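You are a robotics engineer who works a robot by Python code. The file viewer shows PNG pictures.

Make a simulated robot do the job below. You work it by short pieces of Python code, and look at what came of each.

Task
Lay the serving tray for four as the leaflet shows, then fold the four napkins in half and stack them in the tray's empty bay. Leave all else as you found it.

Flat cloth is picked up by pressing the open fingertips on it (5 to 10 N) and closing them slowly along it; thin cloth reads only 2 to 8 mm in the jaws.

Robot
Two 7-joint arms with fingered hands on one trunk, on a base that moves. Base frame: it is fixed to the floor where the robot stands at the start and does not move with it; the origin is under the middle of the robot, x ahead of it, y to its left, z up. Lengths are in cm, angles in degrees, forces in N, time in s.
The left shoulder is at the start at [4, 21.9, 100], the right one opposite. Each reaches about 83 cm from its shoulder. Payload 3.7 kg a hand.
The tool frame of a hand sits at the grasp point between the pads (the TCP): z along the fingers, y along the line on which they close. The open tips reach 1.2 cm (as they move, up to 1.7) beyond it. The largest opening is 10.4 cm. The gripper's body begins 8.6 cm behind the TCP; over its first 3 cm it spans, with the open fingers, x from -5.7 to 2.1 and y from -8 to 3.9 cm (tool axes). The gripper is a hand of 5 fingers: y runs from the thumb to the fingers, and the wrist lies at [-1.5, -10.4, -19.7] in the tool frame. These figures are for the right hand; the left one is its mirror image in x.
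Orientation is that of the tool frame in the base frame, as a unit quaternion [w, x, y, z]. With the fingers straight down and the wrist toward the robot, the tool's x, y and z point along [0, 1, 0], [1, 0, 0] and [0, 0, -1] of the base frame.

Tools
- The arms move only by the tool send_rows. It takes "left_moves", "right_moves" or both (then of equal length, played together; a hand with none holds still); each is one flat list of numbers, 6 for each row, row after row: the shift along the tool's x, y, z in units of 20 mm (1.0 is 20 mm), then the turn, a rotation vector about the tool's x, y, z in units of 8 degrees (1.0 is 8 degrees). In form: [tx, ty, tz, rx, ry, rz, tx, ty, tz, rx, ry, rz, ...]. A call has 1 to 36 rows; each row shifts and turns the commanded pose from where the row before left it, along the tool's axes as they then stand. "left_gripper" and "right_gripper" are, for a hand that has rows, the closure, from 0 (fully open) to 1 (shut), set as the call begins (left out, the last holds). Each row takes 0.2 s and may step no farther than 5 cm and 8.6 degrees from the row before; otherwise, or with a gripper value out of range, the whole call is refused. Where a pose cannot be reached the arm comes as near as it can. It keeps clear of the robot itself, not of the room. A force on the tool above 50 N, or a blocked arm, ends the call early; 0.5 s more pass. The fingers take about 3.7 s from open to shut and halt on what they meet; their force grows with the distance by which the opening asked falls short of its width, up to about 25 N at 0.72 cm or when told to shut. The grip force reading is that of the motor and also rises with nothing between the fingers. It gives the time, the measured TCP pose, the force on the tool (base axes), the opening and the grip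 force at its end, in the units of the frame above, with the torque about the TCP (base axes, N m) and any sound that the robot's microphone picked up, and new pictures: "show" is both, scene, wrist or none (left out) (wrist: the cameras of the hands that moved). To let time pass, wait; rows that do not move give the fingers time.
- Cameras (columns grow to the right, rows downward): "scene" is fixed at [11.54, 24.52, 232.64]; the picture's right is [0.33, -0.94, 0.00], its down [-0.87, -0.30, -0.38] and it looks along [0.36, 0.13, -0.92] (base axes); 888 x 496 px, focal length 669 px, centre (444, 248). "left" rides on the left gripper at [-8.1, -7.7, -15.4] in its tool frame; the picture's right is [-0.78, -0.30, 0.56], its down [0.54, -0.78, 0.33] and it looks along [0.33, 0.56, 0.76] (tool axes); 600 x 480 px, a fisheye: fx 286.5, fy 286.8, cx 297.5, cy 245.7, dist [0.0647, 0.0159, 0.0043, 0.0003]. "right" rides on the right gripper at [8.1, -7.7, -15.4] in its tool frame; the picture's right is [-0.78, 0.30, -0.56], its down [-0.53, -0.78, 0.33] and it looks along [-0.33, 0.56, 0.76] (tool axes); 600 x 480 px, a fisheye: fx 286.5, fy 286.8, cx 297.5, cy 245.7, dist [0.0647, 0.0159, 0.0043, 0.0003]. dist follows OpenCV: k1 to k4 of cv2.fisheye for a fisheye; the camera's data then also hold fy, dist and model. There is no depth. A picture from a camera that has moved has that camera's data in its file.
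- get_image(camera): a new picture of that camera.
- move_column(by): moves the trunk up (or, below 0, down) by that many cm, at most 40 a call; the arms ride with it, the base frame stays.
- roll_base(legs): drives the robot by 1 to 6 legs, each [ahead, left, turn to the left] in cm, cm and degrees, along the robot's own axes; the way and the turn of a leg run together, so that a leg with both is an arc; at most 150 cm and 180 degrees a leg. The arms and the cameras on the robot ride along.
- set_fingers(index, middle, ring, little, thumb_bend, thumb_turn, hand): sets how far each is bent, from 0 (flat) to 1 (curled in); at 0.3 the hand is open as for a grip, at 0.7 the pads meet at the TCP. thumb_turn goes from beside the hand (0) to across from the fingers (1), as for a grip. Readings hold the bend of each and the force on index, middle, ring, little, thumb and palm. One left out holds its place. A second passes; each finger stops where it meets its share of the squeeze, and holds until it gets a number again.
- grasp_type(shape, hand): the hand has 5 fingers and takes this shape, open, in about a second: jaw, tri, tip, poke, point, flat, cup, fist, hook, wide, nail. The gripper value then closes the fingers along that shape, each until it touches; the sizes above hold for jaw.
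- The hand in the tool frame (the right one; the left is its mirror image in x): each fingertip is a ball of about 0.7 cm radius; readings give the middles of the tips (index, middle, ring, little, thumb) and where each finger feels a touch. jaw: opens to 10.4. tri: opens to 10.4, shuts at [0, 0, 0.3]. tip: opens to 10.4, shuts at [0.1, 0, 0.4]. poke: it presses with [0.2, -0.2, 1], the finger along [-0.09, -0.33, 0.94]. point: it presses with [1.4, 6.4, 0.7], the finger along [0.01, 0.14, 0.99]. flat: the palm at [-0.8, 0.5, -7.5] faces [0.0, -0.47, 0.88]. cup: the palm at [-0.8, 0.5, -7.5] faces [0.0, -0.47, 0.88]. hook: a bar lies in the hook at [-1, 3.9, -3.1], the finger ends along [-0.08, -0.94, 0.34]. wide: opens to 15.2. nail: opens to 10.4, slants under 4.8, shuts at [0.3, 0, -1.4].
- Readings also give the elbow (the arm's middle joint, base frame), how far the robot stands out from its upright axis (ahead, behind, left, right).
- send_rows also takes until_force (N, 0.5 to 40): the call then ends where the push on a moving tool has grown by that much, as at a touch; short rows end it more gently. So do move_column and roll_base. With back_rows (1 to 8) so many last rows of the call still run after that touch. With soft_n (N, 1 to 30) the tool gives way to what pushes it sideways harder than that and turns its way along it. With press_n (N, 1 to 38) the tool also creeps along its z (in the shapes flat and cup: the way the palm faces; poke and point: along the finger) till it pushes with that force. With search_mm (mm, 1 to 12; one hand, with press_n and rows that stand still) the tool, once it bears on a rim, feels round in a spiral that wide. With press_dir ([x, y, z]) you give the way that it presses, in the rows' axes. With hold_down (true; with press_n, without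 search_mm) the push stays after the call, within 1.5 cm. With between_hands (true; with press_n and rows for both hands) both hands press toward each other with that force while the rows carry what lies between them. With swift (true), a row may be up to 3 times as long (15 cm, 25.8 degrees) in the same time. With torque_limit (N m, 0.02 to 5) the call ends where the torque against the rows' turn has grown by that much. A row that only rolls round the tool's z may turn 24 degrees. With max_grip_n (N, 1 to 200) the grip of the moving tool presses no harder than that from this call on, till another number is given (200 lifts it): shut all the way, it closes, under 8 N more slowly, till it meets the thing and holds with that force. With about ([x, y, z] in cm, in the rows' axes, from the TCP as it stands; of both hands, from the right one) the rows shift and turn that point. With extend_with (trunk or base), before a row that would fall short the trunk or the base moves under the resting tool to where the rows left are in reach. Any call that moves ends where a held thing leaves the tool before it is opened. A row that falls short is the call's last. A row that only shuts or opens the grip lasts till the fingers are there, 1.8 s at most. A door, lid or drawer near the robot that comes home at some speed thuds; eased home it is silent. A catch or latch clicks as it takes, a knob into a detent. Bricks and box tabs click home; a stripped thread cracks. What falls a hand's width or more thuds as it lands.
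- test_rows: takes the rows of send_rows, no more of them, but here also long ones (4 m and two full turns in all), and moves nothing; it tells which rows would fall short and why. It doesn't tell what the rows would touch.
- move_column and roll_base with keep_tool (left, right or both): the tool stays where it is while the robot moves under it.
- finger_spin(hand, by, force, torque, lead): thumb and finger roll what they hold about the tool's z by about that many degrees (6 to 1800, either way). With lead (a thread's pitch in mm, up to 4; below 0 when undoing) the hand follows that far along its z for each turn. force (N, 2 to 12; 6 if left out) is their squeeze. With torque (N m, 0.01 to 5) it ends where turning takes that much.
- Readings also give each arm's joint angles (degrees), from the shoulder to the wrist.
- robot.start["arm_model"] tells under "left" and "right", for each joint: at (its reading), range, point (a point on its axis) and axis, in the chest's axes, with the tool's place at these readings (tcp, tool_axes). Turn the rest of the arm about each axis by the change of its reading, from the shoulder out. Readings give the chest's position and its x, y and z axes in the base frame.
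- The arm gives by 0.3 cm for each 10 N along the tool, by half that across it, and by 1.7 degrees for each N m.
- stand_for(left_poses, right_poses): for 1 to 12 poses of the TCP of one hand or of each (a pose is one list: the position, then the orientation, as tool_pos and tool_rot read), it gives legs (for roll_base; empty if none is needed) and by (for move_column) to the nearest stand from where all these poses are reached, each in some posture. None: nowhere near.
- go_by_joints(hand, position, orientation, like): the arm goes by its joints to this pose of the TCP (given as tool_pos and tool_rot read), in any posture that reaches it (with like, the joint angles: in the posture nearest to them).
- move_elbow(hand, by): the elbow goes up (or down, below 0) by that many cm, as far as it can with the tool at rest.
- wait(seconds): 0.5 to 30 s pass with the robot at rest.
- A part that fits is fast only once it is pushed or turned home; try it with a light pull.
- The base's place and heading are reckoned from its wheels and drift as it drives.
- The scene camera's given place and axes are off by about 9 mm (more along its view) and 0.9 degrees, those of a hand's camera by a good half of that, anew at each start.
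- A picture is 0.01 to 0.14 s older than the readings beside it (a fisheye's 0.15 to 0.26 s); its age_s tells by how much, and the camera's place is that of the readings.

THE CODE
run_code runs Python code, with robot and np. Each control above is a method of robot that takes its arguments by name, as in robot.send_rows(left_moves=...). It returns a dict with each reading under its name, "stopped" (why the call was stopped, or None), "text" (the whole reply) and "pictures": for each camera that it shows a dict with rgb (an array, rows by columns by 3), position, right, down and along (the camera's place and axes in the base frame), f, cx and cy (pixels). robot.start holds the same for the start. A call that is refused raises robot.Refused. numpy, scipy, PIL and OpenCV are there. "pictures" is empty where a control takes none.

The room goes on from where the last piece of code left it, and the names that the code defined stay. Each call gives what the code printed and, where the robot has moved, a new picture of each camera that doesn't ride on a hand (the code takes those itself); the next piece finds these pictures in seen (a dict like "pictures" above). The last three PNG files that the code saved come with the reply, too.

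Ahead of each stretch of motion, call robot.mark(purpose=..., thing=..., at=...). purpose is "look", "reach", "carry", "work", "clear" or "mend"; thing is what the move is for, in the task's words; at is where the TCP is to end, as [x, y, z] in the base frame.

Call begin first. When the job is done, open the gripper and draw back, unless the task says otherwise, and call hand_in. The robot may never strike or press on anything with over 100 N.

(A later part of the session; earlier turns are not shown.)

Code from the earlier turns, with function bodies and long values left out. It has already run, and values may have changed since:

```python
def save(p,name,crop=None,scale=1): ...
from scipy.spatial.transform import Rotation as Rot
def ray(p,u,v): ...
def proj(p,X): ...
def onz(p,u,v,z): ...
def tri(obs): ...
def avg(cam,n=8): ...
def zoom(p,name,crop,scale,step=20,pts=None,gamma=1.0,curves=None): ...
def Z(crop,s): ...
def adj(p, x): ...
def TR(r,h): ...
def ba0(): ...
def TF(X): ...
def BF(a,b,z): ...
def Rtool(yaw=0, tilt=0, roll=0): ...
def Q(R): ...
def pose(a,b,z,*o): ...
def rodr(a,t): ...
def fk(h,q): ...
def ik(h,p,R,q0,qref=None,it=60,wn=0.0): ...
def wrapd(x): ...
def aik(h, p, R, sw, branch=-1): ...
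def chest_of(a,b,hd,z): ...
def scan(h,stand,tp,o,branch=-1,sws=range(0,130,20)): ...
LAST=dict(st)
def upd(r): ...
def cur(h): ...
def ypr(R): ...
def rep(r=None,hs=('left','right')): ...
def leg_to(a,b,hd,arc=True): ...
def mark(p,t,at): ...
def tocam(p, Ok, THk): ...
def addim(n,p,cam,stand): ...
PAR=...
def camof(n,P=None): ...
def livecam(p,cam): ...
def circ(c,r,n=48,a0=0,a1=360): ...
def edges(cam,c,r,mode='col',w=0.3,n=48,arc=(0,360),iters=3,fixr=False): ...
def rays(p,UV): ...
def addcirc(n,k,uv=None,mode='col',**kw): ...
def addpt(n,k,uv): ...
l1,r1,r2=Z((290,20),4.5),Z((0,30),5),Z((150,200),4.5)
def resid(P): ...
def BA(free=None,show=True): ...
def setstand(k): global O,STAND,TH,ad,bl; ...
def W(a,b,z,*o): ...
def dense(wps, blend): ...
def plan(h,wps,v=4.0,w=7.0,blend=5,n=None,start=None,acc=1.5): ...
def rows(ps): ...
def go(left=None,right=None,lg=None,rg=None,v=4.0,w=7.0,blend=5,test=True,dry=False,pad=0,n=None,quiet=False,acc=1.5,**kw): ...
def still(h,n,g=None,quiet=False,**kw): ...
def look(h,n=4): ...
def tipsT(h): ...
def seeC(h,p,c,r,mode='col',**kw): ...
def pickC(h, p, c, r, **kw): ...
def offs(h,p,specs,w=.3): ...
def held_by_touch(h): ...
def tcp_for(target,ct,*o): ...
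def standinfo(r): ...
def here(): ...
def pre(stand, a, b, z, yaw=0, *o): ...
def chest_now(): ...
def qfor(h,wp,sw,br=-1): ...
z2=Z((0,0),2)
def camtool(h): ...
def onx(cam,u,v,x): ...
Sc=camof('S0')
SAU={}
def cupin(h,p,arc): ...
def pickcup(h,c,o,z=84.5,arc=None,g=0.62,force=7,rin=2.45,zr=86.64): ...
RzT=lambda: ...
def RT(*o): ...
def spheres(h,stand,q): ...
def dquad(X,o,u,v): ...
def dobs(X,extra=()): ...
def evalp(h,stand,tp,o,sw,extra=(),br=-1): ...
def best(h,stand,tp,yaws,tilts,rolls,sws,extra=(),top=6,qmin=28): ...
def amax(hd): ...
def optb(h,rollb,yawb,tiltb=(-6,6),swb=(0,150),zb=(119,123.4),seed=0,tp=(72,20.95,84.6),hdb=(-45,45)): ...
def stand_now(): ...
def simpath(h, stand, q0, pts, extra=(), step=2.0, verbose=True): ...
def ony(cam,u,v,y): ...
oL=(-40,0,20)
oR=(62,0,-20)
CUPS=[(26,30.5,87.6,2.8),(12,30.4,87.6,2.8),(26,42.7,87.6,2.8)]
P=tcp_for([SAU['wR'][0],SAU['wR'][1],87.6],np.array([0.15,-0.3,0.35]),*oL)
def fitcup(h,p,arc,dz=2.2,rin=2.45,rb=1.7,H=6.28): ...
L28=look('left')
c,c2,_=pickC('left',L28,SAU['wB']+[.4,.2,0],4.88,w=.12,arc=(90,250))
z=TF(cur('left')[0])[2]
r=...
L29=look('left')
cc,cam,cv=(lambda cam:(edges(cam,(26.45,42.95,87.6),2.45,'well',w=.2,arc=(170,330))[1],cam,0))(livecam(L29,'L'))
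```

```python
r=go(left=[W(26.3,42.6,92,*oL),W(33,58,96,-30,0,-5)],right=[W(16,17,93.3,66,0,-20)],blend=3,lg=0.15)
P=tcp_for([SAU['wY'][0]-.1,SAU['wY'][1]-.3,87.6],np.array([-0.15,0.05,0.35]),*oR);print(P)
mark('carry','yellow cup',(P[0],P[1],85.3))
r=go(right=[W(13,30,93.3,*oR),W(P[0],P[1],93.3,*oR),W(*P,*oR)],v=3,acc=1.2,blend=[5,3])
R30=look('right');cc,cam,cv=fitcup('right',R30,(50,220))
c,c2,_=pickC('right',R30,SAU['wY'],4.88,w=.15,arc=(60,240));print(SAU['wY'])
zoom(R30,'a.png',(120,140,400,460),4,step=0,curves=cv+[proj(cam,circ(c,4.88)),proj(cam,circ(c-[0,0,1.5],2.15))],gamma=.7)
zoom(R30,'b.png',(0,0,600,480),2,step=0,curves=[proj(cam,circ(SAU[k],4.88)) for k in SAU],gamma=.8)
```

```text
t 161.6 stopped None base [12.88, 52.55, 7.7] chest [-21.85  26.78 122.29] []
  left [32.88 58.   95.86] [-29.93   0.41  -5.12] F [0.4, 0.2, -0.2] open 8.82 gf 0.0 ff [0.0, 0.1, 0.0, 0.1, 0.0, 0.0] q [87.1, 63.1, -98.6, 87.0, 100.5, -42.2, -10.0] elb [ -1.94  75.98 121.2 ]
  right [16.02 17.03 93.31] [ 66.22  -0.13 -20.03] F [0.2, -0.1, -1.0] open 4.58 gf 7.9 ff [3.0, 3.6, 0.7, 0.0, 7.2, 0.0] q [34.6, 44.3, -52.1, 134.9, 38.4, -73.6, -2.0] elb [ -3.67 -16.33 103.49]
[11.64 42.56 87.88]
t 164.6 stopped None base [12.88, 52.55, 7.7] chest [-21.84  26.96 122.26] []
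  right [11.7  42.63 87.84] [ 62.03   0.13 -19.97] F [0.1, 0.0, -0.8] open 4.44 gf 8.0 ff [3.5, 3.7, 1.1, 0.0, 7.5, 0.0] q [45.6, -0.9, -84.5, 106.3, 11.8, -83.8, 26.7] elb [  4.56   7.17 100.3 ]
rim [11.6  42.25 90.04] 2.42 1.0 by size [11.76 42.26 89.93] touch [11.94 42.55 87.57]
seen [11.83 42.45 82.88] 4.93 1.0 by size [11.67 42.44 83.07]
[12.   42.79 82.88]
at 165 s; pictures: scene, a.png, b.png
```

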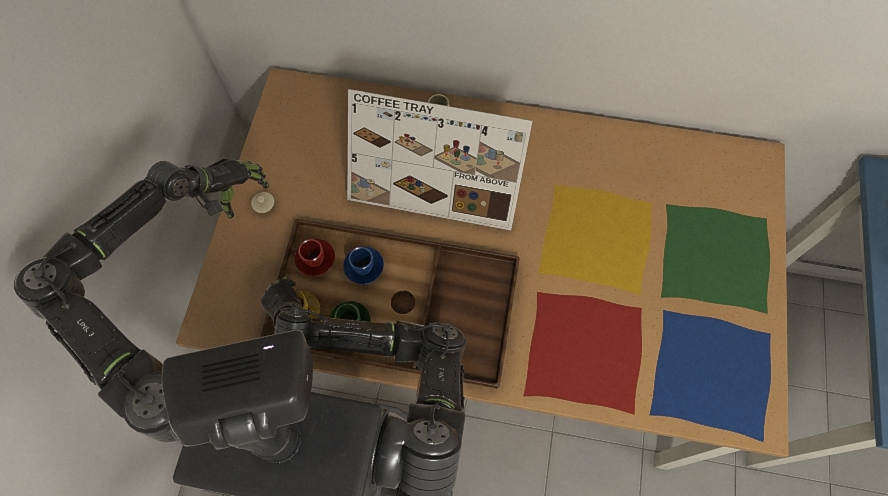

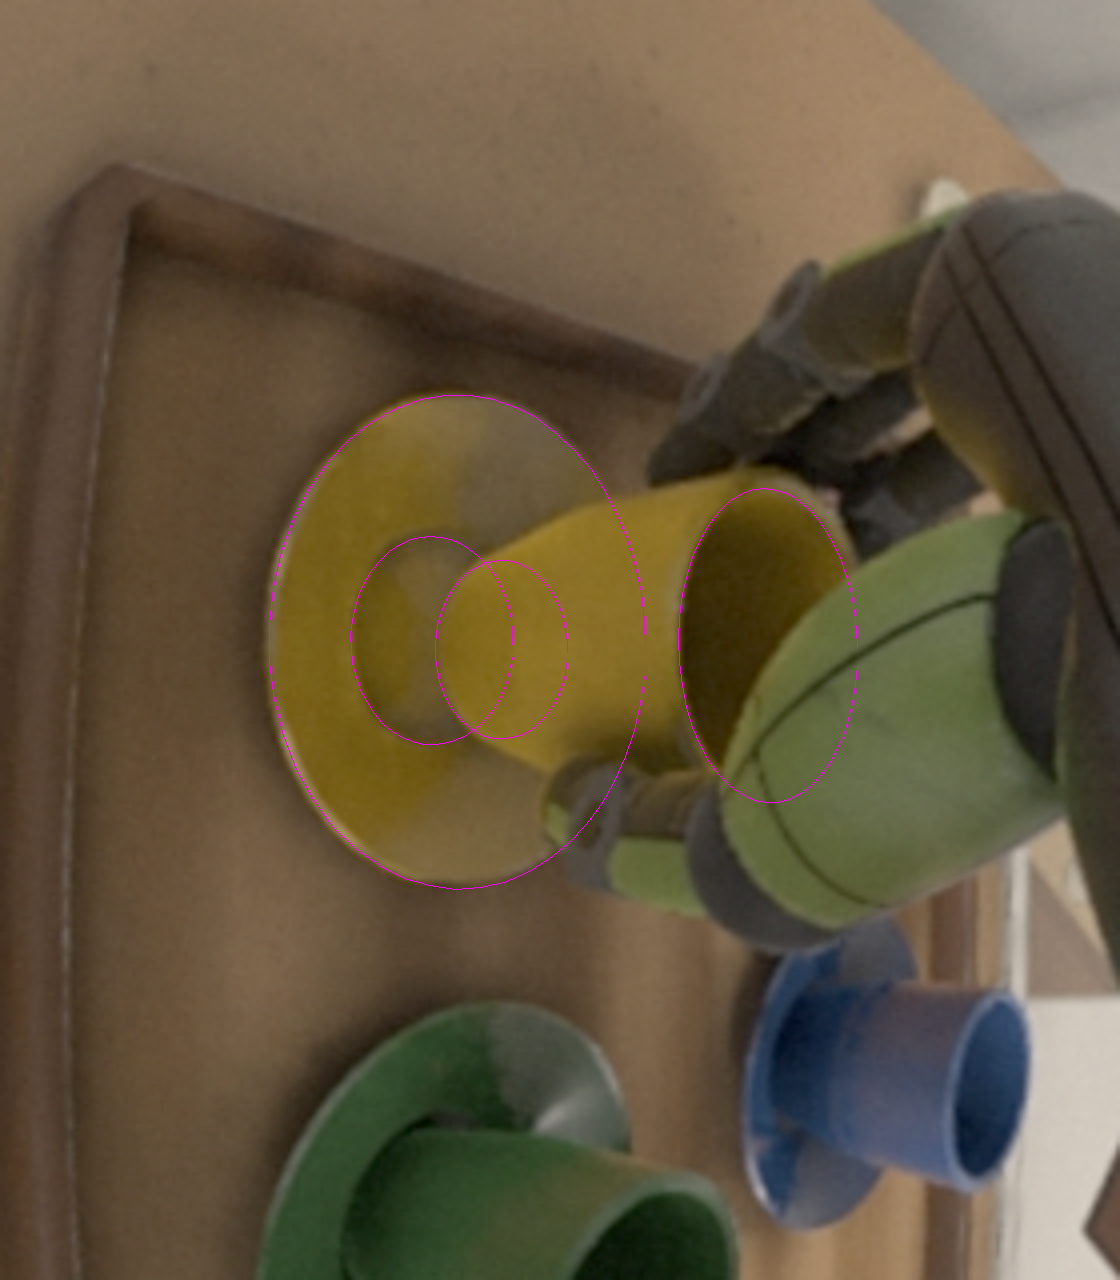

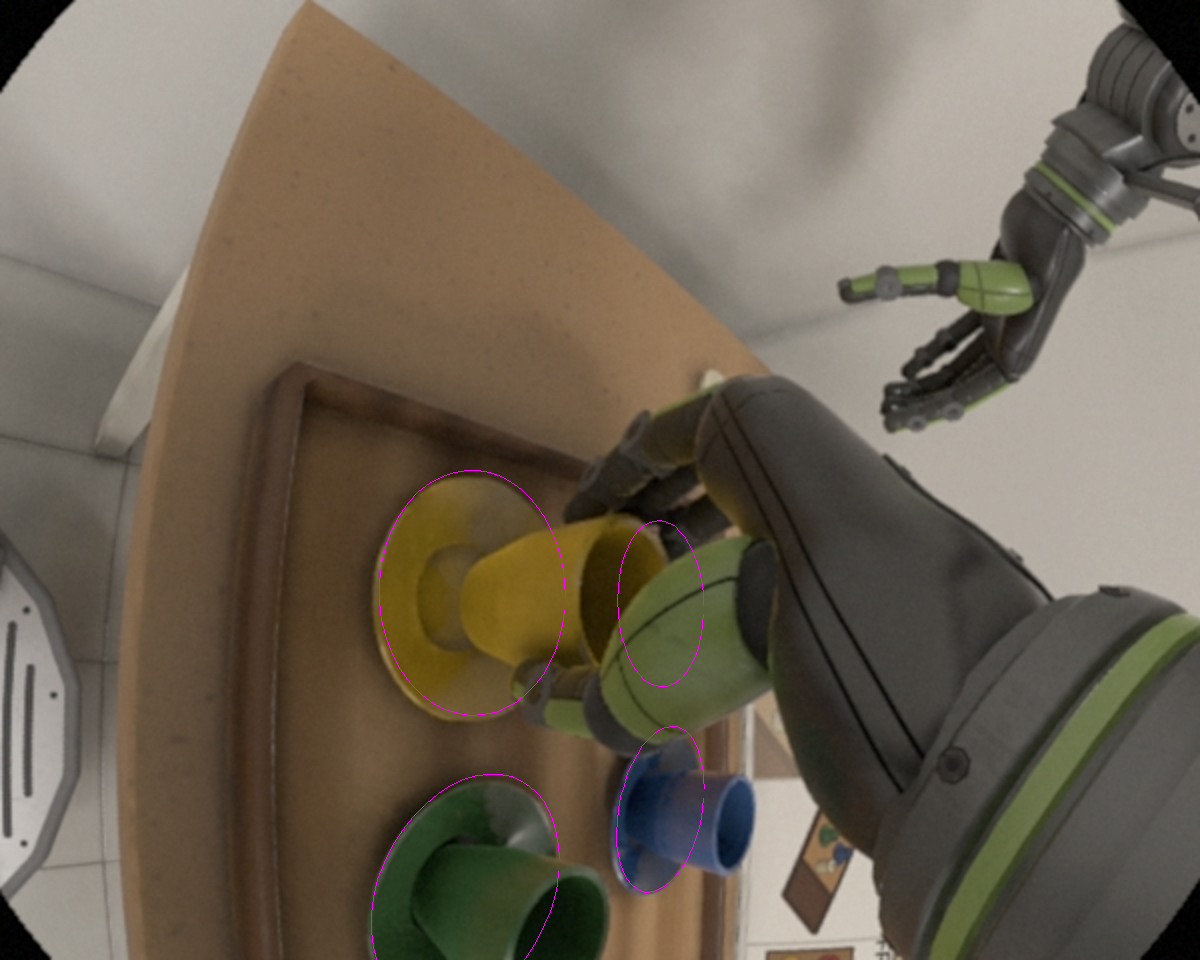

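```python
r=go(right=[W(11.78,42.76,86.5,*oR),W(11.78,42.76,84.7,*oR)],v=1.0,blend=1,until_force=2.5);print(r.get('right_touch'))
z=TF(cur('right')[0])[2]
if z<85.75:
    mark('clear','yellow cup',(11.8,42.7,91))
    r=still('right',1,g=0.25)
R31=look('right');cam=livecam(R31,'R');cc=edges(cam,(11.8,42.45,87.6),2.45,'well',w=.2,arc=(50,220))[1];print(cc)
zoom(R31,'a.png',(120,140,400,460),4,step=0,curves=[proj(cam,circ(cc,2.45)),proj(cam,circ(np.r_[cc[:2],82.88],4.88))],gamma=.7)
# bowl: refine the side grip and its placing
BWL=(72.05,20.9,84.9)
for stand in((1.2,30.5,-27,122.2),(1.2,30.5,-27,120),(1.2,30.5,-27,119),(-2.5,30.5,-38,120),(2,28,-23,120)):
    b_=best('left',stand,BWL,range(-35,-4,5),(0,),range(-70,-39,5),(45,60,75,90),top=3,qmin=26)
    print(stand)
    for x in b_:print('   ',x)
```

```text
t 166.5 stopped stopped in row 4 (right hand): the force on the tool changed by as much as was asked; the commanded pose now lies on the row's line, as far along as the tool got base [12.88, 52.55, 7.7] chest [-21.83  26.95 122.26] []
  right [11.8  42.77 85.38] [ 62.03   0.11 -19.86] F [-0.1, -0.1, 0.1] open 4.48 gf 8.0 ff [3.2, 3.5, 1.1, 0.1, 7.6, 0.0] q [43.7, -0.5, -85.9, 103.3, 9.7, -80.2, 26.9] elb [ 3.84  6.97 99.5 ]
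[[0.47, 2.58, 0.39], [-0.96, 2.64, 0.46], [-2.42, 2.34, -0.19], None, [-0.16, -2.55, 0.24]]
t 167.6 stopped None base [12.88, 52.55, 7.7] chest [-21.83  26.96 122.26] []
  right [11.8  42.76 85.37] [ 62.03   0.11 -19.86] F [-0.1, 0.1, 0.0] open 8.05 gf 0.1 ff [0.0, 0.0, 0.0, 0.1, 0.0, 0.1] q [43.7, -0.5, -85.9, 103.3, 9.7, -80.2, 26.9] elb [ 3.84  6.97 99.5 ]
[11.94 42.23 87.6 ]
(1.2, 30.5, -27, 122.2)
    (np.float64(2.4), (-10, 0, -65), 60, 19, array([ 46.,  30., -51.,  36., 145., -31., -26.]), (3, 19))
    (np.float64(2.3), (-10, 0, -60), 75, 9, array([ 51.,  35., -68.,  42., 155., -24., -25.]), (0, 25))
    (np.float64(2.2), (-5, 0, -65), 60, 22, array([ 43.,  33., -50.,  45., 142., -22., -20.]), (0, 25))
(1.2, 30.5, -27, 120)
    (np.float64(2.7), (-15, 0, -60), 60, 33, array([ 50.,  32., -51.,  40., 131., -35., -16.]), (3, 19))
    (np.float64(2.7), (-10, 0, -60), 60, 40, array([ 46.,  35., -50.,  48., 124., -26.,  -6.]), (3, 19))
    (np.float64(2.6), (-15, 0, -60), 45, 38, array([ 46.,  29., -35.,  40., 114., -39., -11.]), (0, 24))
(1.2, 30.5, -27, 119)
    (np.float64(2.9), (-20, 0, -55), 75, 21, array([ 58.,  34., -70.,  38., 143., -36., -19.]), (0, 24))
    (np.float64(2.9), (-15, 0, -55), 75, 27, array([ 56.,  38., -68.,  47., 137., -27., -10.]), (0, 25))
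    (np.float64(2.7), (-20, 0, -60), 60, 29, array([ 54.,  30., -53.,  31., 134., -43., -21.]), (3, 19))
(-2.5, 30.5, -38, 120)
    (np.float64(2.4), (-10, 0, -65), 60, 20, array([ 39.,  44., -41.,  42., 144., -32., -21.]), (3, 19))
    (np.float64(2.3), (-10, 0, -60), 75, 9, array([ 45.,  49., -60.,  47., 155., -25., -23.]), (0, 25))
    (np.float64(2.2), (-15, 0, -60), 60, 27, array([ 44.,  43., -44.,  38., 137., -37., -19.]), (0, 24))
(2, 28, -23, 120)
    (np.float64(2.6), (-15, 0, -60), 75, 13, array([ 56.,  32., -69.,  38., 151., -34., -24.]), (0, 25))
    (np.float64(2.5), (-10, 0, -60), 75, 16, array([ 53.,  35., -68.,  47., 148., -24., -18.]), (0, 25))
    (np.float64(2.4), (-15, 0, -60), 60, 32, array([ 51.,  30., -53.,  38., 132., -37., -17.]), (0, 25))
at 168 s; pictures: scene, a.png
```

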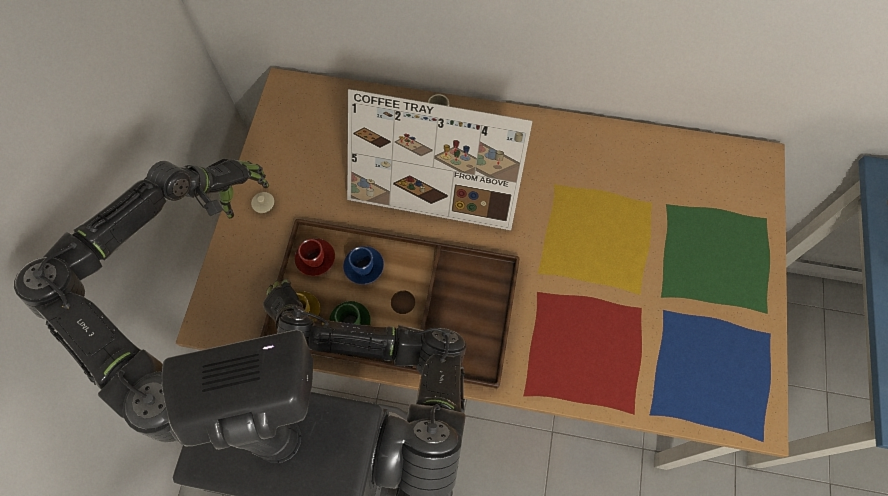

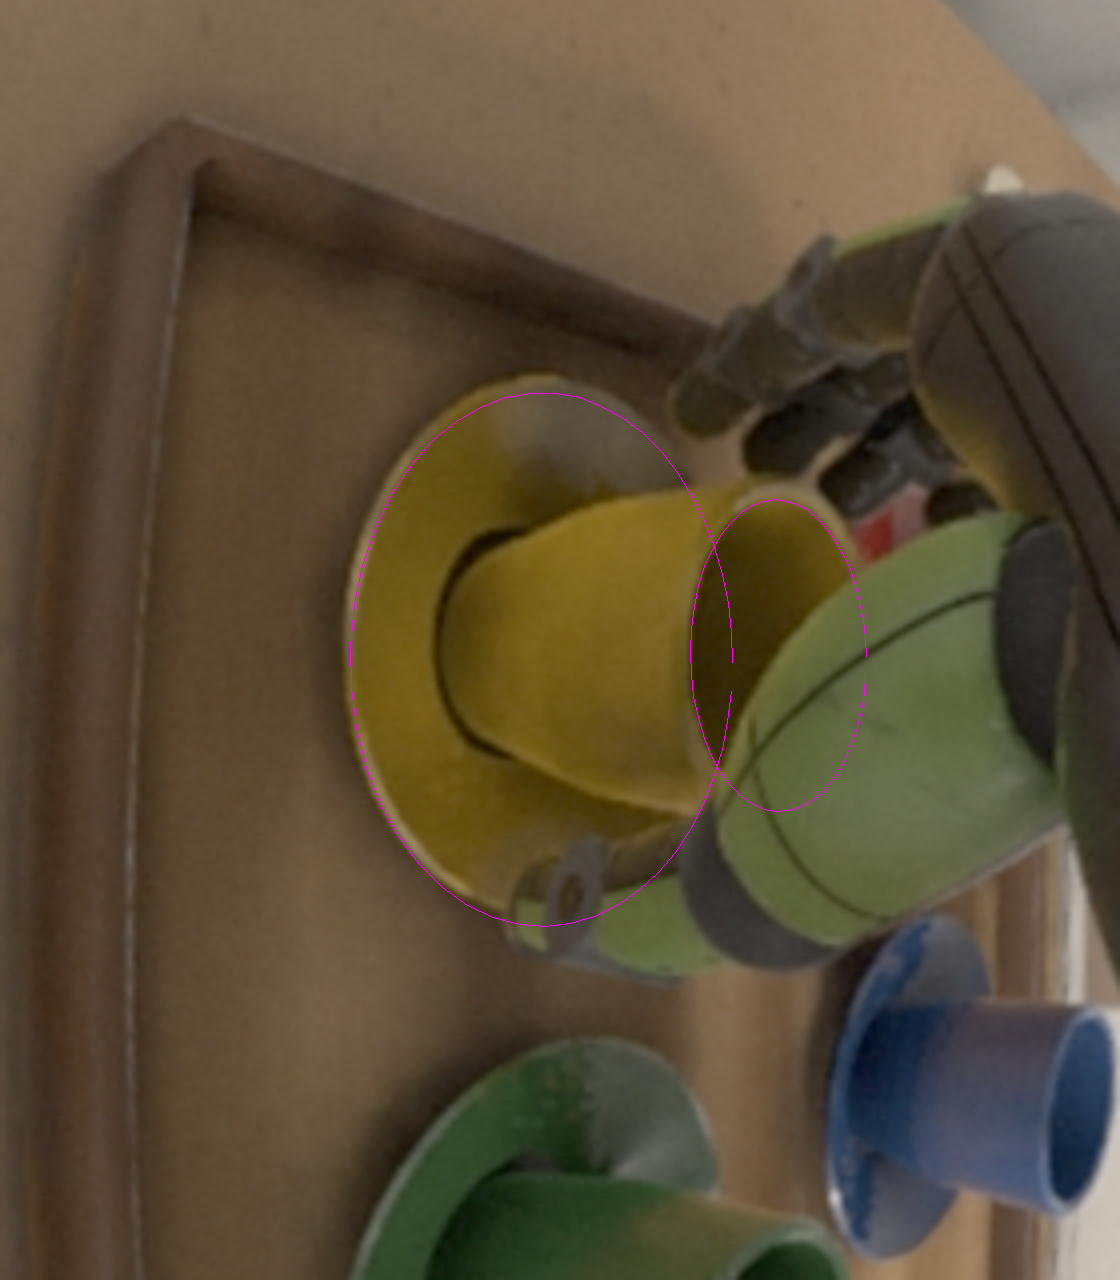

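```python
print('leg',onz(camof('L1'),*l1(780,1385),0),onz(camof('L1'),*l1(815,1365),0),onz(livecam(R30,'R'),*z2(95,452),0),onz(livecam(R30,'R'),*z2(120,457),0))
CUPS=[(26,30.5,87.6,2.8),(12,30.4,87.6,2.8),(26,42.7,87.6,2.8),(12,42.7,87.6,2.8),(26,30.5,82.9,4.9),(12,30.4,82.9,4.9)]
def selfclear(h,stand,q):
    X,r_=spheres(h,(0,0,0,0),q);X=X[:-5];r_=r_[:-5]
    d=np.maximum(np.abs(X-[3,0,-10])-[9,14.5,20],0);return (np.linalg.norm(d,axis=1)-r_).min()
out=[]
for sa_ in(-35,-28,-22):
  for sb_ in(-8,0,8,16,24):
    for hd in(-25,0,25,45):
      for y in(75,90,105):
        for sw in(0,25,50,80,110):
            s=(sa_,sb_,hd,121);e=evalp('left',s,(18.8,19.5,85.5),(y,0,-57),sw,CUPS)
            if e is None or e[1]<10: continue
            e2=evalp('left',s,(18.8,19.5,92),(y,0,-57),sw,CUPS)
            if e2 is None: continue
            lid=max([(x[1] if x and x[2][3]>25 else -99) for x in [evalp('left',s,(38.4,59.7,83),(yy,0,0),70) for yy in(0,25)]])
            out.append((round(min(e[1],e2[1])),round(e[0],1),round(selfclear('left',s,e[2]),1),s,y,sw,round(lid),e[2].round()))
out=[o for o in out if o[1]>1.2 and o[2]>3]
out.sort(key=lambda o:-o[0])
for o in out[:8]:print(o)
print()
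for o in [o for o in out if o[6]>10][:14]:print(o)
```

```text
leg [ 3.19 66.82  0.  ] [ 3.26 62.98  0.  ] [ 2.79 62.88  0.  ] [ 6.7  62.93  0.  ]
(23, np.float64(1.4), np.float64(3.5), (-35, -8, -25, 121), 105, 0, -99, array([ -7.,   2.,  11., 111., -57., -81., 137.]))
(16, np.float64(1.4), np.float64(7.0), (-35, -8, 0, 121), 105, 25, -99, array([ 16.,  11., -29.,  93., -47., -92., 147.]))
(16, np.float64(1.4), np.float64(4.0), (-22, -8, 45, 121), 105, 50, -99, array([ 31.,  -2., -76.,  86., -35., -91., 154.]))
(13, np.float64(1.4), np.float64(8.1), (-35, -8, 25, 121), 105, 50, -99, array([ 39.,  -2., -64.,  68., -30., -89., 159.]))
(12, np.float64(1.4), np.float64(6.1), (-28, -8, 0, 121), 105, 25, -99, array([  5.,  14., -30., 106., -50., -96., 147.]))
(12, np.float64(1.4), np.float64(4.8), (-28, -8, 45, 121), 105, 50, -99, array([ 35., -11., -74.,  69., -33., -85., 155.]))
(10, np.float64(1.4), np.float64(13.1), (-35, -8, -25, 121), 105, 25, -99, array([ -8.,  22.,  -4., 111., -44., -97., 151.]))
(10, np.float64(1.4), np.float64(3.6), (-35, 0, 0, 121), 105, 25, -99, array([ 20.,   3., -38.,  86., -50., -99., 152.]))
at 168 s; pictures: none, as the robot has not moved
```

```python
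for ro in(-45,-50,-55,-60):
    for zt_ in(85.4,86.0):
        row=[]
        for y in(-60,-45,-30,-15,0,15,30,45):
            e=evalp('left',(-24,18,0,121),(18.8,19.5,zt_),(y,0,ro),60,CUPS)
            X,r_=spheres('left',(-24,18,0,121),e[2]);D=dobs(X,CUPS)-r_
            row.append((y,float(round(D[5:].min(),1)),round(e[1])))
        print(ro,zt_,row)
for ro in(-45,-50,-55):
    for z in(120,121):
        print(ro,z,best('left',(2,28.5,-24,z),(72.05,20.9,85.2),range(-35,-4,5),(0,),(ro,),(45,60,75,90),top=1,qmin=26))
```

```text
-45 85.4 [(-60, 0.2, 46), (-45, -0.2, 55), (-30, 0.1, 48), (-15, 0.3, 38), (0, 0.3, 30), (15, -0.4, 26), (30, -0.3, 24), (45, -0.2, 26)]
-45 86.0 [(-60, 0.6, 46), (-45, 0.2, 55), (-30, 0.4, 47), (-15, 0.4, 37), (0, 0.7, 29), (15, 0.1, 25), (30, 0.2, 23), (45, -0.0, 25)]
-50 85.4 [(-60, -0.4, 43), (-45, -1.0, 54), (-30, -0.6, 51), (-15, 0.1, 40), (0, -0.3, 32), (15, -1.2, 27), (30, -1.1, 25), (45, -0.4, 27)]
-50 86.0 [(-60, -0.1, 43), (-45, -0.6, 54), (-30, -0.2, 50), (-15, 0.1, 39), (0, 0.1, 31), (15, -0.7, 26), (30, -0.6, 24), (45, -0.4, 26)]
-55 85.4 [(-60, -1.0, 41), (-45, -1.8, 53), (-30, -1.3, 54), (-15, -0.1, 43), (0, -0.9, 34), (15, -1.9, 28), (30, -1.8, 26), (45, -0.6, 24)]
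-55 86.0 [(-60, -0.7, 41), (-45, -1.3, 54), (-30, -0.9, 53), (-15, 0.0, 42), (0, -0.5, 33), (15, -1.4, 27), (30, -1.4, 25), (45, -0.5, 25)]
-60 85.4 [(-60, -1.8, 38), (-45, -2.4, 48), (-30, -1.9, 56), (-15, -0.7, 46), (0, -1.8, 36), (15, -2.5, 30), (30, -2.5, 28), (45, -1.1, 19)]
-60 86.0 [(-60, -1.3, 38), (-45, -2.1, 48), (-30, -1.6, 56), (-15, -0.3, 45), (0, -1.2, 35), (15, -2.2, 29), (30, -2.1, 27), (45, -0.9, 19)]
-45 120 [(np.float64(1.2), (-25, 0, -45), 75, 34, array([ 62.,  31., -71.,  37., 130., -40., -16.]), (0, 24))]
-45 121 [(np.float64(1.0), (-20, 0, -45), 75, 40, array([ 59.,  34., -70.,  43., 124., -32.,  -8.]), (0, 25))]
-50 120 [(np.float64(1.9), (-20, 0, -50), 75, 31, array([ 59.,  34., -70.,  41., 133., -35., -14.]), (0, 25))]
-50 121 [(np.float64(1.6), (-20, 0, -50), 75, 28, array([ 58.,  32., -70.,  38., 136., -35., -17.]), (0, 25))]
-55 120 [(np.float64(2.4), (-15, 0, -55), 75, 25, array([ 56.,  36., -69.,  45., 139., -29., -13.]), (0, 25))]
-55 121 [(np.float64(2.1), (-15, 0, -55), 75, 23, array([ 55.,  34., -69.,  43., 141., -30., -17.]), (0, 25))]
at 168 s; pictures: none, as the robot has not moved
```

```python
SC=(2,28.5,-24,120.3);s0=stand_now();print(s0)
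q=simpath('left',s0,LAST['left_joint angles'],[(46,55,94,-20,0,-25)],CUPS)
mx=0
for t in np.linspace(0,1,16)[1:]:
    s=tuple(np.array(s0)*(1-t)+np.array(SC)*t);c=np.array([s[0],s[1],s[3]]);Rc_=Rot.from_euler('z',s[2],degrees=True).as_matrix()
    q,e=ik('left',Rc_.T@(np.array([46,55,94])-c),Rc_.T@RT(-20,0,-25),q);el=c+Rc_@fk('left',q)[2][3]
    if round(t*15)%3==0: print(round(t,2),round(e,2),q.round(),el)
ob=(-15,0,-55)
q2=simpath('left',SC,q,[(64,52,91,-15,0,-50),(71,42,88,*ob),(73.6,27.5,86,*ob),(72.05,20.9,85.2,*ob),(72.05,20.9,86.5,*ob),(73,34,87,*ob),(66,53,87,*ob),(66,53,85.2,*ob),(66,53,84.4,-10,0,0)],CUPS)
qr=simpath('right',s0,LAST['right_joint angles'],[(11.8,42.7,91.5,*oR),(12,25,93,55,0,-12),(12,-8,96,30,0,0)],CUPS)
print(standinfo(robot.stand_for(left_poses=[pose(72.05,20.9,85.2,*ob)])))
```

```text
(np.float64(-21.82807701105781), np.float64(26.95698289030688), np.float64(-0.29478613255253094), np.float64(122.26))
left [ 46.  55.  94. -20.   0. -25.] clear (np.float64(7.6), (4, 29)) marg 6 err 0.11 [ 79.  22. -84.   8. 130. -64. -40.] elb [ 12.  59. 117.]
0.2 0.0 [ 77.  53. -89.  59. 124. -47. -19.] [ 11.    70.95 117.42]
0.4 0.0 [ 77.  71. -92.  80. 120. -40. -10.] [ 12.15  75.18 118.76]
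0.6 0.0 [ 76.  87. -94.  96. 117. -35.  -6.] [ 13.34  77.53 120.17]
0.8 0.0 [ 74. 102. -96. 110. 116. -31.  -5.] [ 14.4   78.54 121.89]
1.0 0.0 [  74.  117. -100.  120.  117.  -28.   -8.] [ 15.15  78.31 123.71]
left [ 64.  52.  91. -15.   0. -50.] clear (np.float64(4.2), (4, 29)) marg 0 err 2.42 [ 39.  80. -65.  69. 164. -44. -34.] elb [ 32.  73. 115.]
left [ 71.  42.  88. -15.   0. -55.] clear (np.float64(6.0), (3, 19)) marg 2 err 0.0 [ 50.  58. -67.  48. 155. -46. -28.] elb [ 38.  65. 109.]
left [ 73.6  27.5  86.  -15.    0.  -55. ] clear (np.float64(4.0), (3, 19)) marg 10 err 0.0 [ 57.  40. -72.  40. 150. -37. -22.] elb [ 42.  55. 107.]
left [ 72.05  20.9   85.2  -15.     0.   -55.  ] clear (np.float64(2.3), (0, 25)) marg 15 err 0.0 [ 58.  36. -75.  45. 147. -28. -18.] elb [ 43.  53. 107.]
left [ 72.05  20.9   86.5  -15.     0.   -55.  ] clear (np.float64(2.5), (0, 25)) marg 17 err 0.0 [ 59.  38. -77.  48. 147. -27. -15.] elb [ 43.  54. 107.]
left [ 73.  34.  87. -15.   0. -55.] clear (np.float64(3.9), (0, 26)) marg 13 err 0.0 [ 55.  48. -70.  44. 151. -41. -24.] elb [ 41.  60. 108.]
left [ 66.  53.  87. -15.   0. -55.] clear (np.float64(5.0), (3, 19)) marg 0 err 0.01 [ 36.  68. -59.  48. 164. -56. -38.] elb [ 34.  70. 110.]
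left [ 66.   53.   85.2 -15.    0.  -55. ] clear (np.float64(3.2), (3, 19)) marg 0 err 0.01 [ 36.  65. -59.  44. 164. -58. -40.] elb [ 35.  69. 109.]
left [ 66.   53.   84.4 -10.    0.    0. ] clear (np.float64(3.4), (3, 19)) marg 2 err 0.0 [ 61.  78. -86.  91.  53. -36.  48.] elb [ 34.  71. 116.]
right [ 11.8  42.7  91.5  62.    0.  -20. ] clear (np.float64(1.0), (8, 11)) marg 20 err 0.0 [ 48.  -3. -81. 109.  15. -89.  25.] elb [  6.   8. 101.]
right [ 12.  25.  93.  55.   0. -12.] clear (np.float64(2.6), (8, 16)) marg 9 err 0.0 [ 43.  30. -68. 135.  28. -87.  26.] elb [  2.  -9. 102.]
right [12. -8. 96. 30.  0.  0.] clear (np.float64(4.3), (6, 16)) marg 1 err 0.0 [ 28. 105. -51. 129.  85. -27.   1.] elb [-20. -26. 129.]
legs: None
by: None
at 168 s; pictures: scene
```

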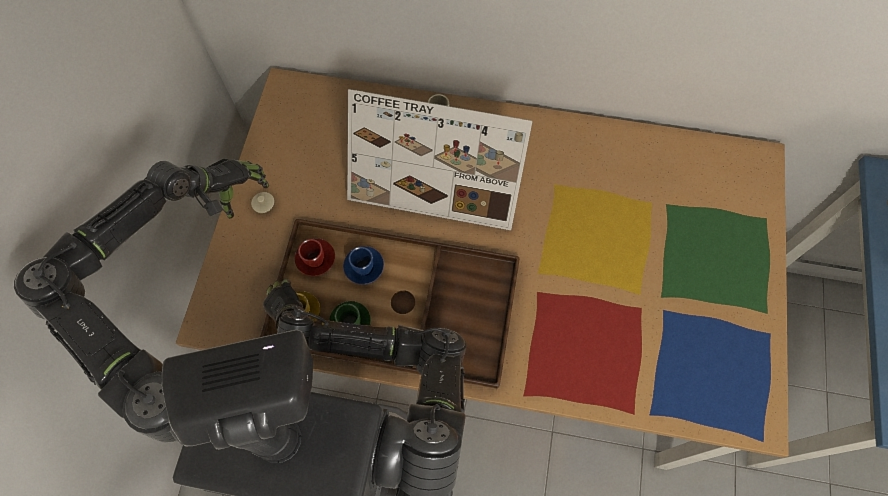

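```python
for a in(66,70,74,78,82,85):
    print(a,[standinfo(robot.stand_for(left_poses=[pose(a,b,82,0,0)]))[1:] for b in(25,42,55)])
for a in(64,66,68,70):
    print(a,standinfo(robot.stand_for(left_poses=[pose(a,20.9,85.2,*ob)]))[1:],standinfo(robot.stand_for(left_poses=[pose(a+2,24,86,-10,0,-50)]))[1:])
```

```text
66 [(-10.0, array([ 0.64, 18.88,  0.  ]), np.float64(-15.3)), (-10.0, array([ 0.68, 26.38,  0.  ]), np.float64(-15.3)), (-10.0, array([ 0.68, 26.38,  0.  ]), np.float64(-15.3))]
70 [(0.0, array([ 0.6 , 11.38,  0.  ]), np.float64(-30.3)), (0.0, array([ 0.68, 26.38,  0.  ]), np.float64(-30.3)), (0.0, array([ 0.72, 33.88,  0.  ]), np.float64(-30.3))]
74 [(0.0, array([ 0.6 , 11.38,  0.  ]), np.float64(-30.3)), (0.0, array([ 0.68, 26.38,  0.  ]), np.float64(-30.3)), (0.0, array([ 0.72, 33.88,  0.  ]), np.float64(-30.3))]
78 [(0.0, array([ 0.6 , 11.38,  0.  ]), np.float64(-30.3)), (0.0, array([ 0.68, 26.38,  0.  ]), np.float64(-30.3)), (0.0, array([ 0.72, 33.88,  0.  ]), np.float64(-30.3))]
82 ['egs: None\nby: None', 'egs: None\nby: None', 'egs: None\nby: None']
85 ['egs: None\nby: None', 'egs: None\nby: None', 'egs: None\nby: None']
64 (-10.0, array([ 0.64, 18.88,  0.  ]), np.float64(-15.3)) (0.0, array([ 0.68, 26.38,  0.  ]), np.float64(-30.3))
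66 (-10.0, array([ 0.64, 18.88,  0.  ]), np.float64(-15.3)) (0.0, array([ 0.68, 26.38,  0.  ]), np.float64(-30.3))
68 (-10.0, array([ 0.64, 18.88,  0.  ]), np.float64(-15.3)) (0.0, array([ 0.68, 26.38,  0.  ]), np.float64(-30.3))
70 (0.0, array([ 0.68, 26.38,  0.  ]), np.float64(-30.3)) (0.0, array([ 0.68, 26.38,  0.  ]), np.float64(-30.3))
at 168 s; pictures: scene
```

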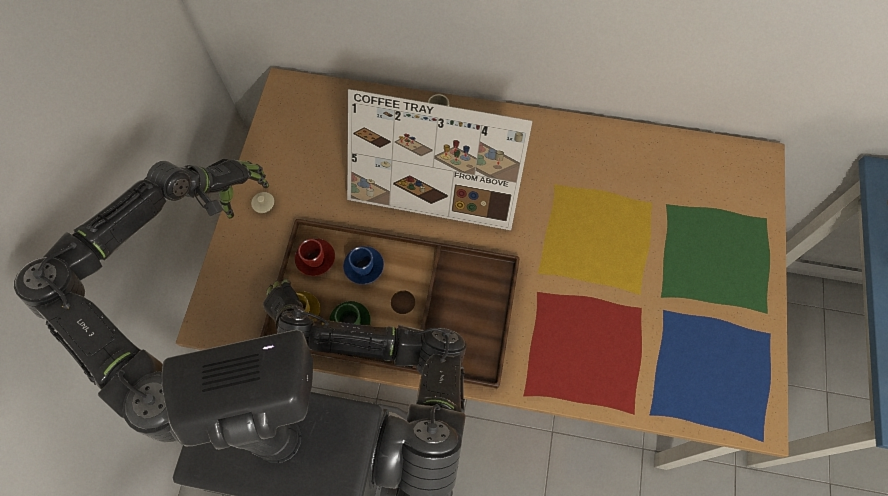

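```python
for s in((0.7,32,-30,122.3),(0.7,32,-30,120.3),(0.7,30,-30,122.3)):
    print(s)
    for x in best('left',s,(72.05,20.9,85.2),range(-25,-4,5),(0,),(-50,-55,-60),(45,55,65,75),top=4,qmin=30):print('   ',x)
SC=(0.7,31.5,-30,122.3)
q=simpath('left',s0,LAST['left_joint angles'],[(45,54,94,-15,0,-12)],CUPS)
for t in np.linspace(0,1,16)[1:]:
    s=tuple(np.array(s0)*(1-t)+np.array(SC)*t);c=np.array([s[0],s[1],s[3]]);Rc_=Rot.from_euler('z',s[2],degrees=True).as_matrix()
    q,e=ik('left',Rc_.T@(np.array([45,54,94])-c),Rc_.T@RT(-15,0,-12),q);el=c+Rc_@fk('left',q)[2][3]
    if round(t*15)%3==0: print(round(t,2),round(e,2),q.round(),el)
ob=(-12,0,-57)
q2=simpath('left',SC,q,[(62,51,91,-12,0,-35),(71,42,88,-12,0,-52),(73.4,27.5,86,*ob),(72.05,20.9,85.3,*ob)],CUPS)
```

```text
(0.7, 32, -30, 122.3)
    (np.float64(2.6), (-15, 0, -60), 65, 21, array([ 50.,  33., -56.,  34., 143., -34., -24.]), (0, 25))
    (np.float64(2.6), (-10, 0, -60), 75, 9, array([ 50.,  37., -67.,  44., 155., -22., -25.]), (0, 25))
    (np.float64(2.5), (-10, 0, -60), 65, 26, array([ 46.,  35., -55.,  44., 138., -24., -16.]), (0, 25))
    (np.float64(2.4), (-15, 0, -60), 55, 32, array([ 47.,  31., -45.,  34., 131., -36., -20.]), (0, 25))
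(0.7, 32, -30, 120.3)
    (np.float64(3.0), (-15, 0, -60), 55, 39, array([ 47.,  33., -44.,  41., 125., -35., -12.]), (3, 19))
    (np.float64(3.0), (-15, 0, -60), 65, 26, array([ 50.,  36., -56.,  41., 138., -32., -17.]), (3, 19))
    (np.float64(3.0), (-10, 0, -60), 65, 33, array([ 46.,  38., -54.,  49., 131., -23.,  -8.]), (3, 19))
    (np.float64(2.9), (-20, 0, -55), 75, 19, array([ 57.,  35., -69.,  36., 145., -35., -21.]), (0, 25))
(0.7, 30, -30, 122.3)
    (np.float64(2.4), (-15, 0, -60), 65, 21, array([ 48.,  35., -55.,  36., 143., -35., -24.]), (0, 25))
    (np.float64(2.4), (-10, 0, -60), 75, 9, array([ 49.,  40., -65.,  46., 155., -24., -25.]), (0, 25))
    (np.float64(2.3), (-10, 0, -60), 65, 25, array([ 45.,  38., -53.,  46., 139., -26., -17.]), (0, 25))
    (np.float64(2.2), (-15, 0, -60), 55, 34, array([ 46.,  33., -44.,  36., 130., -37., -20.]), (0, 25))
left [ 45.  54.  94. -15.   0. -12.] clear (np.float64(7.4), (4, 29)) marg 48 err 0.0 [ 83.  39. -96.  53. 107. -42.  -5.] elb [  8.  67. 119.]
0.2 0.0 [  87.   58. -103.   78.   96.  -36.   13.] [ 10.19  72.75 120.91]
0.4 0.0 [  90.   74. -107.   97.   83.  -34.   27.] [ 12.25  76.32 121.77]
0.6 0.0 [  90.   90. -108.  112.   72.  -35.   36.] [ 13.83  78.7  121.8 ]
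0.8 0.0 [  89.  106. -109.  124.   64.  -36.   42.] [ 14.89  79.97 121.94]
1.0 0.0 [  87.  123. -111.  135.   58.  -35.   43.] [ 15.3   80.07 122.68]
left [ 62.  51.  91. -12.   0. -35.] clear (np.float64(2.5), (4, 29)) marg 13 err 0.0 [  99.   93. -130.   91.  142.  -20.  -16.] elb [ 31.  76. 121.]
left [ 71.  42.  88. -12.   0. -52.] clear (np.float64(6.2), (3, 19)) marg 0 err 0.17 [ 46.  65. -71.  56. 164. -35. -31.] elb [ 39.  67. 112.]
left [ 73.4  27.5  86.  -12.    0.  -57. ] clear (np.float64(3.9), (3, 19)) marg 1 err 0.0 [ 53.  44. -73.  42. 162. -30. -28.] elb [ 42.  57. 108.]
left [ 72.05  20.9   85.3  -12.     0.   -57.  ] clear (np.float64(2.4), (0, 25)) marg 3 err 0.0 [ 55.  39. -76.  44. 160. -23. -26.] elb [ 43.  54. 108.]
at 168 s; pictures: none, as the robot has not moved
```

```python
SC=(0.7,31.5,-30,120.3);s1=s0[:3]+(120.3,)
for sw in(30,45):
    q=evalp('left',s1,(47,53,92),(-15,0,-15),sw)[2];print('start',q.round())
    for t in np.linspace(0,1,16)[1:]:
        s=tuple(np.array(s1)*(1-t)+np.array(SC)*t);c=np.array([s[0],s[1],s[3]]);Rc_=Rot.from_euler('z',s[2],degrees=True).as_matrix()
        q,e=ik('left',Rc_.T@(np.array([47,53,92])-c),Rc_.T@RT(-15,0,-15),q);el=c+Rc_@fk('left',q)[2][3]
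        if round(t*15)%5==0: print(round(t,2),round(e,2),q.round(),el)
    ob=(-14,0,-58)
    q2=simpath('left',SC,q,[(62,51,90,-14,0,-35),(71,42,88,-14,0,-54),(73.6,27.5,86,*ob),(72.05,20.9,85.3,*ob),(72.05,20.9,86.8,*ob),(72.5,34,87,*ob),(68,50,87,*ob),(68,50,85.3,*ob),(68,50,84.4,-14,0,0)],CUPS)
```

```text
start [ 62.  23. -26.  40.  58. -66. -15.]
0.33 0.0 [ 33.  46. -15.  84.  61. -70.   7.] [ 11.19  68.8  102.71]
0.67 0.0 [-11.  61.  15. 111.  66. -62.  22.] [ 13.17  75.72 105.52]
1.0 0.0 [-43.  41.  49. 131.  63. -68.  20.] [ 13.34  74.63 102.68]
left [ 62.  51.  90. -14.   0. -35.] clear (np.float64(7.9), (4, 29)) marg 17 err 0.0 [-12.  54.  25.  90.  86. -59.   7.] elb [ 26.  72. 102.]
left [ 71.  42.  88. -14.   0. -54.] clear (np.float64(6.1), (3, 19)) marg 53 err 0.0 [ 24.  43.   5.  55.  94. -61.  -7.] elb [ 36.  62. 100.]
left [ 73.6  27.5  86.  -14.    0.  -58. ] clear (np.float64(3.8), (3, 19)) marg 40 err 0.0 [ 39.  29.  -4.  42.  87. -52.  -8.] elb [ 39.  52. 100.]
left [ 72.05  20.9   85.3  -14.     0.   -58.  ] clear (np.float64(1.3), (0, 24)) marg 42 err 0.0 [ 39.  23.  -7.  46.  83. -46.  -2.] elb [38. 49. 99.]
left [ 72.05  20.9   86.8  -14.     0.   -58.  ] clear (np.float64(1.3), (0, 25)) marg 47 err 0.0 [ 38.  24.  -8.  49.  81. -47.   2.] elb [38. 50. 99.]
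left [ 72.5  34.   87.  -14.    0.  -58. ] clear (np.float64(2.8), (0, 25)) marg 47 err 0.0 [ 32.  35.   0.  49.  91. -57.  -7.] elb [38. 56. 99.]
left [ 68.  50.  87. -14.   0. -58.] clear (np.float64(4.8), (3, 19)) marg 46 err 0.0 [ 16.  47.  14.  50. 103. -69. -16.] elb [ 33.  65. 100.]
left [ 68.   50.   85.3 -14.    0.  -58. ] clear (np.float64(3.1), (3, 19)) marg 44 err 0.0 [ 17.  46.  14.  46. 103. -69. -20.] elb [ 34.  64. 100.]
left [ 68.   50.   84.4 -14.    0.    0. ] clear (np.float64(2.4), (0, 0)) marg 48 err 0.0 [ 11.  58.  -9.  89.  45. -58.  23.] elb [ 33.  69. 104.]
start [ 65.  27. -41.  40.  71. -61. -13.]
0.33 0.0 [ 41.  56. -35.  84.  72. -59.  12.] [ 11.26  72.19 107.55]
0.67 0.0 [  8.  94. -30. 111.  76. -29.  37.] [ 16.84  78.25 121.81]
1.0 0.0 [ 38. 117. -80. 131.  34. -14.  82.] [ 23.24  77.33 130.44]
left [ 62.  51.  90. -14.   0. -35.] clear (np.float64(5.6), (4, 29)) marg 17 err 0.0 [-36. 110. -18.  90.  42.  24. 101.] elb [ 37.  70. 128.]
left [ 71.  42.  88. -14.   0. -54.] clear (np.float64(2.7), (2, 15)) marg 0 err 20.06 [-66. 131.   0.  62.  76.  56. 107.] elb [ 44.  59. 127.]
left [ 73.6  27.5  86.  -14.    0.  -58. ] clear (np.float64(0.4), (2, 15)) marg 0 err 30.79 [-66. 147.   1.  61.  96.  53. 105.] elb [ 45.  51. 129.]
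left [ 72.05  20.9   85.3  -14.     0.   -58.  ] clear (np.float64(0.5), (2, 15)) marg 0 err 32.26 [-66. 147.   9.  64. 100.  46.  98.] elb [ 45.  50. 129.]
left [ 72.05  20.9   86.8  -14.     0.   -58.  ] clear (np.float64(1.0), (2, 15)) marg 0 err 29.58 [-66. 147.   9.  64.  98.  45. 100.] elb [ 45.  50. 129.]
left [ 72.5  34.   87.  -14.    0.  -58. ] clear (np.float64(1.2), (2, 15)) marg 0 err 28.68 [-66. 140.  -0.  62.  89.  57. 106.] elb [ 45.  54. 129.]
left [ 68.  50.  87. -14.   0. -58.] clear (np.float64(1.6), (2, 15)) marg 0 err 25.96 [-66. 121.  -0.  58.  71.  66. 108.] elb [ 42.  64. 125.]
left [ 68.   50.   85.3 -14.    0.  -58. ] clear (np.float64(4.3), (2, 15)) marg 0 err 27.17 [-66. 121.   0.  58.  73.  68. 106.] elb [ 42.  64. 125.]
left [ 68.   50.   84.4 -14.    0.    0. ] clear (np.float64(2.4), (0, 0)) marg 0 err 23.96 [-66. 114.  22.  89.  50. -19.  75.] elb [ 41.  66. 124.]
at 168 s; pictures: none, as the robot has not moved
```

```python
SM=(-21.8,31.5,-30,120.3)
for sw in(50,60,70):
    q=evalp('left',s1,(45,53,91),(-14,0,-25),sw)[2];print('start',sw,q.round())
    for t in np.linspace(0,1,16)[1:]:
        s=tuple(np.array(s1)*(1-t)+np.array(SM)*t);c=np.array([s[0],s[1],s[3]]);Rc_=Rot.from_euler('z',s[2],degrees=True).as_matrix()
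        q,e=ik('left',Rc_.T@(np.array([45,53,91])-c),Rc_.T@RT(-14,0,-25),q);el=c+Rc_@fk('left',q)[2][3]
    print(round(e,2),q.round(),el)
    q2=simpath('left',SC,q,[(71,42,88,-14,0,-52),(73.6,27.5,86,*ob),(72.05,20.9,85.3,*ob),(72.5,34,87,*ob),(68,51,87,*ob),(68,51,84.4,-20,0,0)],CUPS)
```

```text
start 50 [ 63.  31. -45.  41.  86. -60. -13.]
0.0 [ 15.  84. -32.  81. 112. -34.   2.] [ 10.72  74.16 116.85]
left [ 71.  42.  88. -14.   0. -52.] clear (np.float64(6.2), (3, 19)) marg 42 err 0.0 [ 28.  57. -26.  57. 122. -46. -11.] elb [ 37.  66. 105.]
left [ 73.6  27.5  86.  -14.    0.  -58. ] clear (np.float64(3.8), (3, 19)) marg 40 err 0.0 [ 43.  38. -33.  42. 116. -42. -11.] elb [ 41.  55. 103.]
left [ 72.05  20.9   85.3  -14.     0.   -58.  ] clear (np.float64(2.6), (0, 25)) marg 42 err 0.0 [ 44.  33. -37.  46. 112. -35.  -5.] elb [ 41.  53. 102.]
left [ 72.5  34.   87.  -14.    0.  -58. ] clear (np.float64(3.4), (3, 19)) marg 44 err 0.0 [ 36.  46. -29.  49. 120. -45. -11.] elb [ 39.  60. 103.]
left [ 68.  51.  87. -14.   0. -58.] clear (np.float64(4.8), (3, 19)) marg 29 err 0.0 [ 16.  59. -14.  48. 135. -59. -25.] elb [ 34.  69. 105.]
left [ 68.   51.   84.4 -20.    0.    0. ] clear (np.float64(4.2), (0, 0)) marg 31 err 0.0 [ 26.  74. -41.  87.  60. -41.  26.] elb [ 35.  72. 112.]
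start 60 [ 66.  33. -56.  41.  95. -56. -13.]
0.0 [ 32.  86. -51.  81. 116. -32.  -0.] [ 11.04  74.05 117.89]
left [ 71.  42.  88. -14.   0. -52.] clear (np.float64(6.2), (3, 19)) marg 27 err 0.0 [ 34.  62. -43.  57. 137. -42. -17.] elb [ 38.  67. 108.]
left [ 73.6  27.5  86.  -14.    0.  -58. ] clear (np.float64(3.8), (3, 19)) marg 28 err 0.0 [ 46.  42. -47.  42. 131. -38. -15.] elb [ 41.  56. 104.]
left [ 72.05  20.9   85.3  -14.     0.   -58.  ] clear (np.float64(3.0), (0, 25)) marg 33 err 0.0 [ 48.  37. -52.  46. 128. -30.  -9.] elb [ 42.  54. 104.]
left [ 72.5  34.   87.  -14.    0.  -58. ] clear (np.float64(3.4), (3, 19)) marg 29 err 0.0 [ 40.  50. -44.  49. 135. -41. -16.] elb [ 40.  61. 105.]
left [ 68.  51.  87. -14.   0. -58.] clear (np.float64(4.8), (3, 19)) marg 13 err 0.0 [ 20.  64. -31.  48. 151. -55. -30.] elb [ 35.  69. 107.]
left [ 68.   51.   84.4 -20.    0.    0. ] clear (np.float64(4.2), (0, 0)) marg 15 err 0.0 [ 38.  77. -58.  87.  62. -37.  30.] elb [ 36.  72. 114.]
start 70 [ 70.  35. -68.  41. 105. -53. -14.]
0.0 [ 47.  86. -67.  81. 119. -31.  -1.] [ 11.22  73.97 118.44]
left [ 71.  42.  88. -14.   0. -52.] clear (np.float64(6.2), (3, 19)) marg 14 err 0.0 [ 41.  65. -58.  57. 150. -39. -23.] elb [ 38.  67. 110.]
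left [ 73.6  27.5  86.  -14.    0.  -58. ] clear (np.float64(3.8), (3, 19)) marg 15 err 0.0 [ 51.  44. -61.  42. 146. -35. -20.] elb [ 42.  57. 106.]
left [ 72.05  20.9   85.3  -14.     0.   -58.  ] clear (np.float64(3.1), (0, 25)) marg 19 err 0.0 [ 52.  39. -65.  46. 143. -27. -16.] elb [ 42.  54. 105.]
left [ 72.5  34.   87.  -14.    0.  -58. ] clear (np.float64(3.4), (3, 19)) marg 15 err 0.0 [ 45.  53. -58.  49. 149. -38. -22.] elb [ 41.  62. 107.]
left [ 68.  51.  87. -14.   0. -58.] clear (np.float64(4.8), (3, 19)) marg 0 err 0.0 [ 27.  68. -47.  48. 164. -54. -36.] elb [ 36.  70. 109.]
left [ 68.   51.   84.4 -20.    0.    0. ] clear (np.float64(4.2), (0, 0)) marg 3 err 0.0 [ 51.  78. -74.  87.  63. -34.  32.] elb [ 36.  71. 116.]
at 168 s; pictures: none, as the robot has not moved
```

```python
mark('clear','yellow cup',(20,-8,98))
r=go(right=[W(11.8,42.7,92,*oR),W(17,22,94.5,55,0,-12),W(22,-6,98,35,0,0)],blend=[3,8])
mark('reach','sugar bowl',(72.05,20.9,85.3))
r=upd(robot.move_column(by=-2))
wp=W(45,53,91,-14,0,-25);ql=qfor('left',wp,60)[1];print(ql)
r=upd(robot.go_by_joints(hand='left',position=[float(x) for x in wp[0]],orientation=Q(wp[1]),like=[float(x) for x in ql]));rep(r)
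S32=avg('scene',6)
lg=leg_to(-21.8,31.3,-30);print(lg)
r=upd(robot.roll_base(legs=[lg],keep_tool='left'));rep(r);print(here())
zoom(S32,'b.png',(255,210,440,370),6,gamma=.8,curves=[proj(Sc,circ(np.r_[SAU[k][:2],87.6],2.45)) for k in SAU])
L32=look('left');cam=livecam(L32,'L');zoom(L32,'a.png',(0,0,600,480),2,step=0,pts=proj(cam,[PAR[k] for k in('PlfTL','PplL','PlfBL','PstrL','Pbowl','PtabFL','Pknob')]),gamma=.8)
```

```text
t 172.0 stopped None base [12.88, 52.55, 7.7] chest [-21.85  26.66 122.28] []
  right [21.8  -6.08 98.2 ] [34.83 -0.11 -0.05] F [0.0, 0.1, -0.2] open 8.08 gf 0.1 ff [0.0, 0.0, 0.1, 0.1, 0.0, 0.0] q [41.2, 79.4, -44.0, 113.1, 85.2, -54.2, -5.8] elb [-12.43 -26.18 117.9 ]
[ 66.81  33.04 -56.63  40.04  95.59 -56.56 -14.36]
t 175.5 stopped None base [12.88, 52.55, 7.7] chest [-21.82  26.62 120.32] []
  left [45.03 53.03 91.09] [-13.89  -0.02 -25.02] F [0.1, -0.4, -0.6] open 8.82 gf 0.0 ff [0.0, 0.0, 0.0, 0.1, 0.0, 0.1] q [66.8, 33.2, -56.6, 40.6, 95.2, -56.5, -13.6] elb [  7.66  64.5  110.62]
  right [21.82 -6.09 96.2 ] [34.83 -0.11 -0.05] F [-0.1, 0.0, -0.1] open 8.08 gf 0.1 ff [0.0, 0.0, 0.1, 0.0, 0.0, 0.0] q [42.0, 79.6, -45.0, 113.2, 85.3, -53.9, -5.7] elb [-12.44 -26.18 116.01]
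[-1.248407986385923, 4.699626046105721, -29.70521386744747]
t 180.2 stopped None base [11.94, 57.47, -20.8] chest [-21.96  31.54 120.2 ] []
  left [44.52 54.29 91.05] [-12.75  -0.1  -25.18] F [-0.2, -0.7, -0.4] open 8.82 gf 0.0 ff [0.0, 0.0, 0.0, 0.0, 0.1, 0.0] q [32.5, 85.7, -50.6, 80.7, 114.8, -32.3, 1.4] elb [  9.94  74.9  117.7 ]
  right [  0.79 -18.18  96.25] [ 6.06 -0.16  0.02] F [-0.1, 0.1, -0.1] open 8.08 gf 0.0 ff [0.0, 0.1, 0.0, 0.0, 0.0, 0.0] q [42.2, 79.3, -45.0, 112.9, 85.3, -54.2, -5.8] elb [-38.87 -19.54 115.81]
(np.float64(-22.06931112427606), np.float64(31.49463714141723), np.float64(-28.79478613255253))
at 180 s; pictures: scene, b.png, a.png
```

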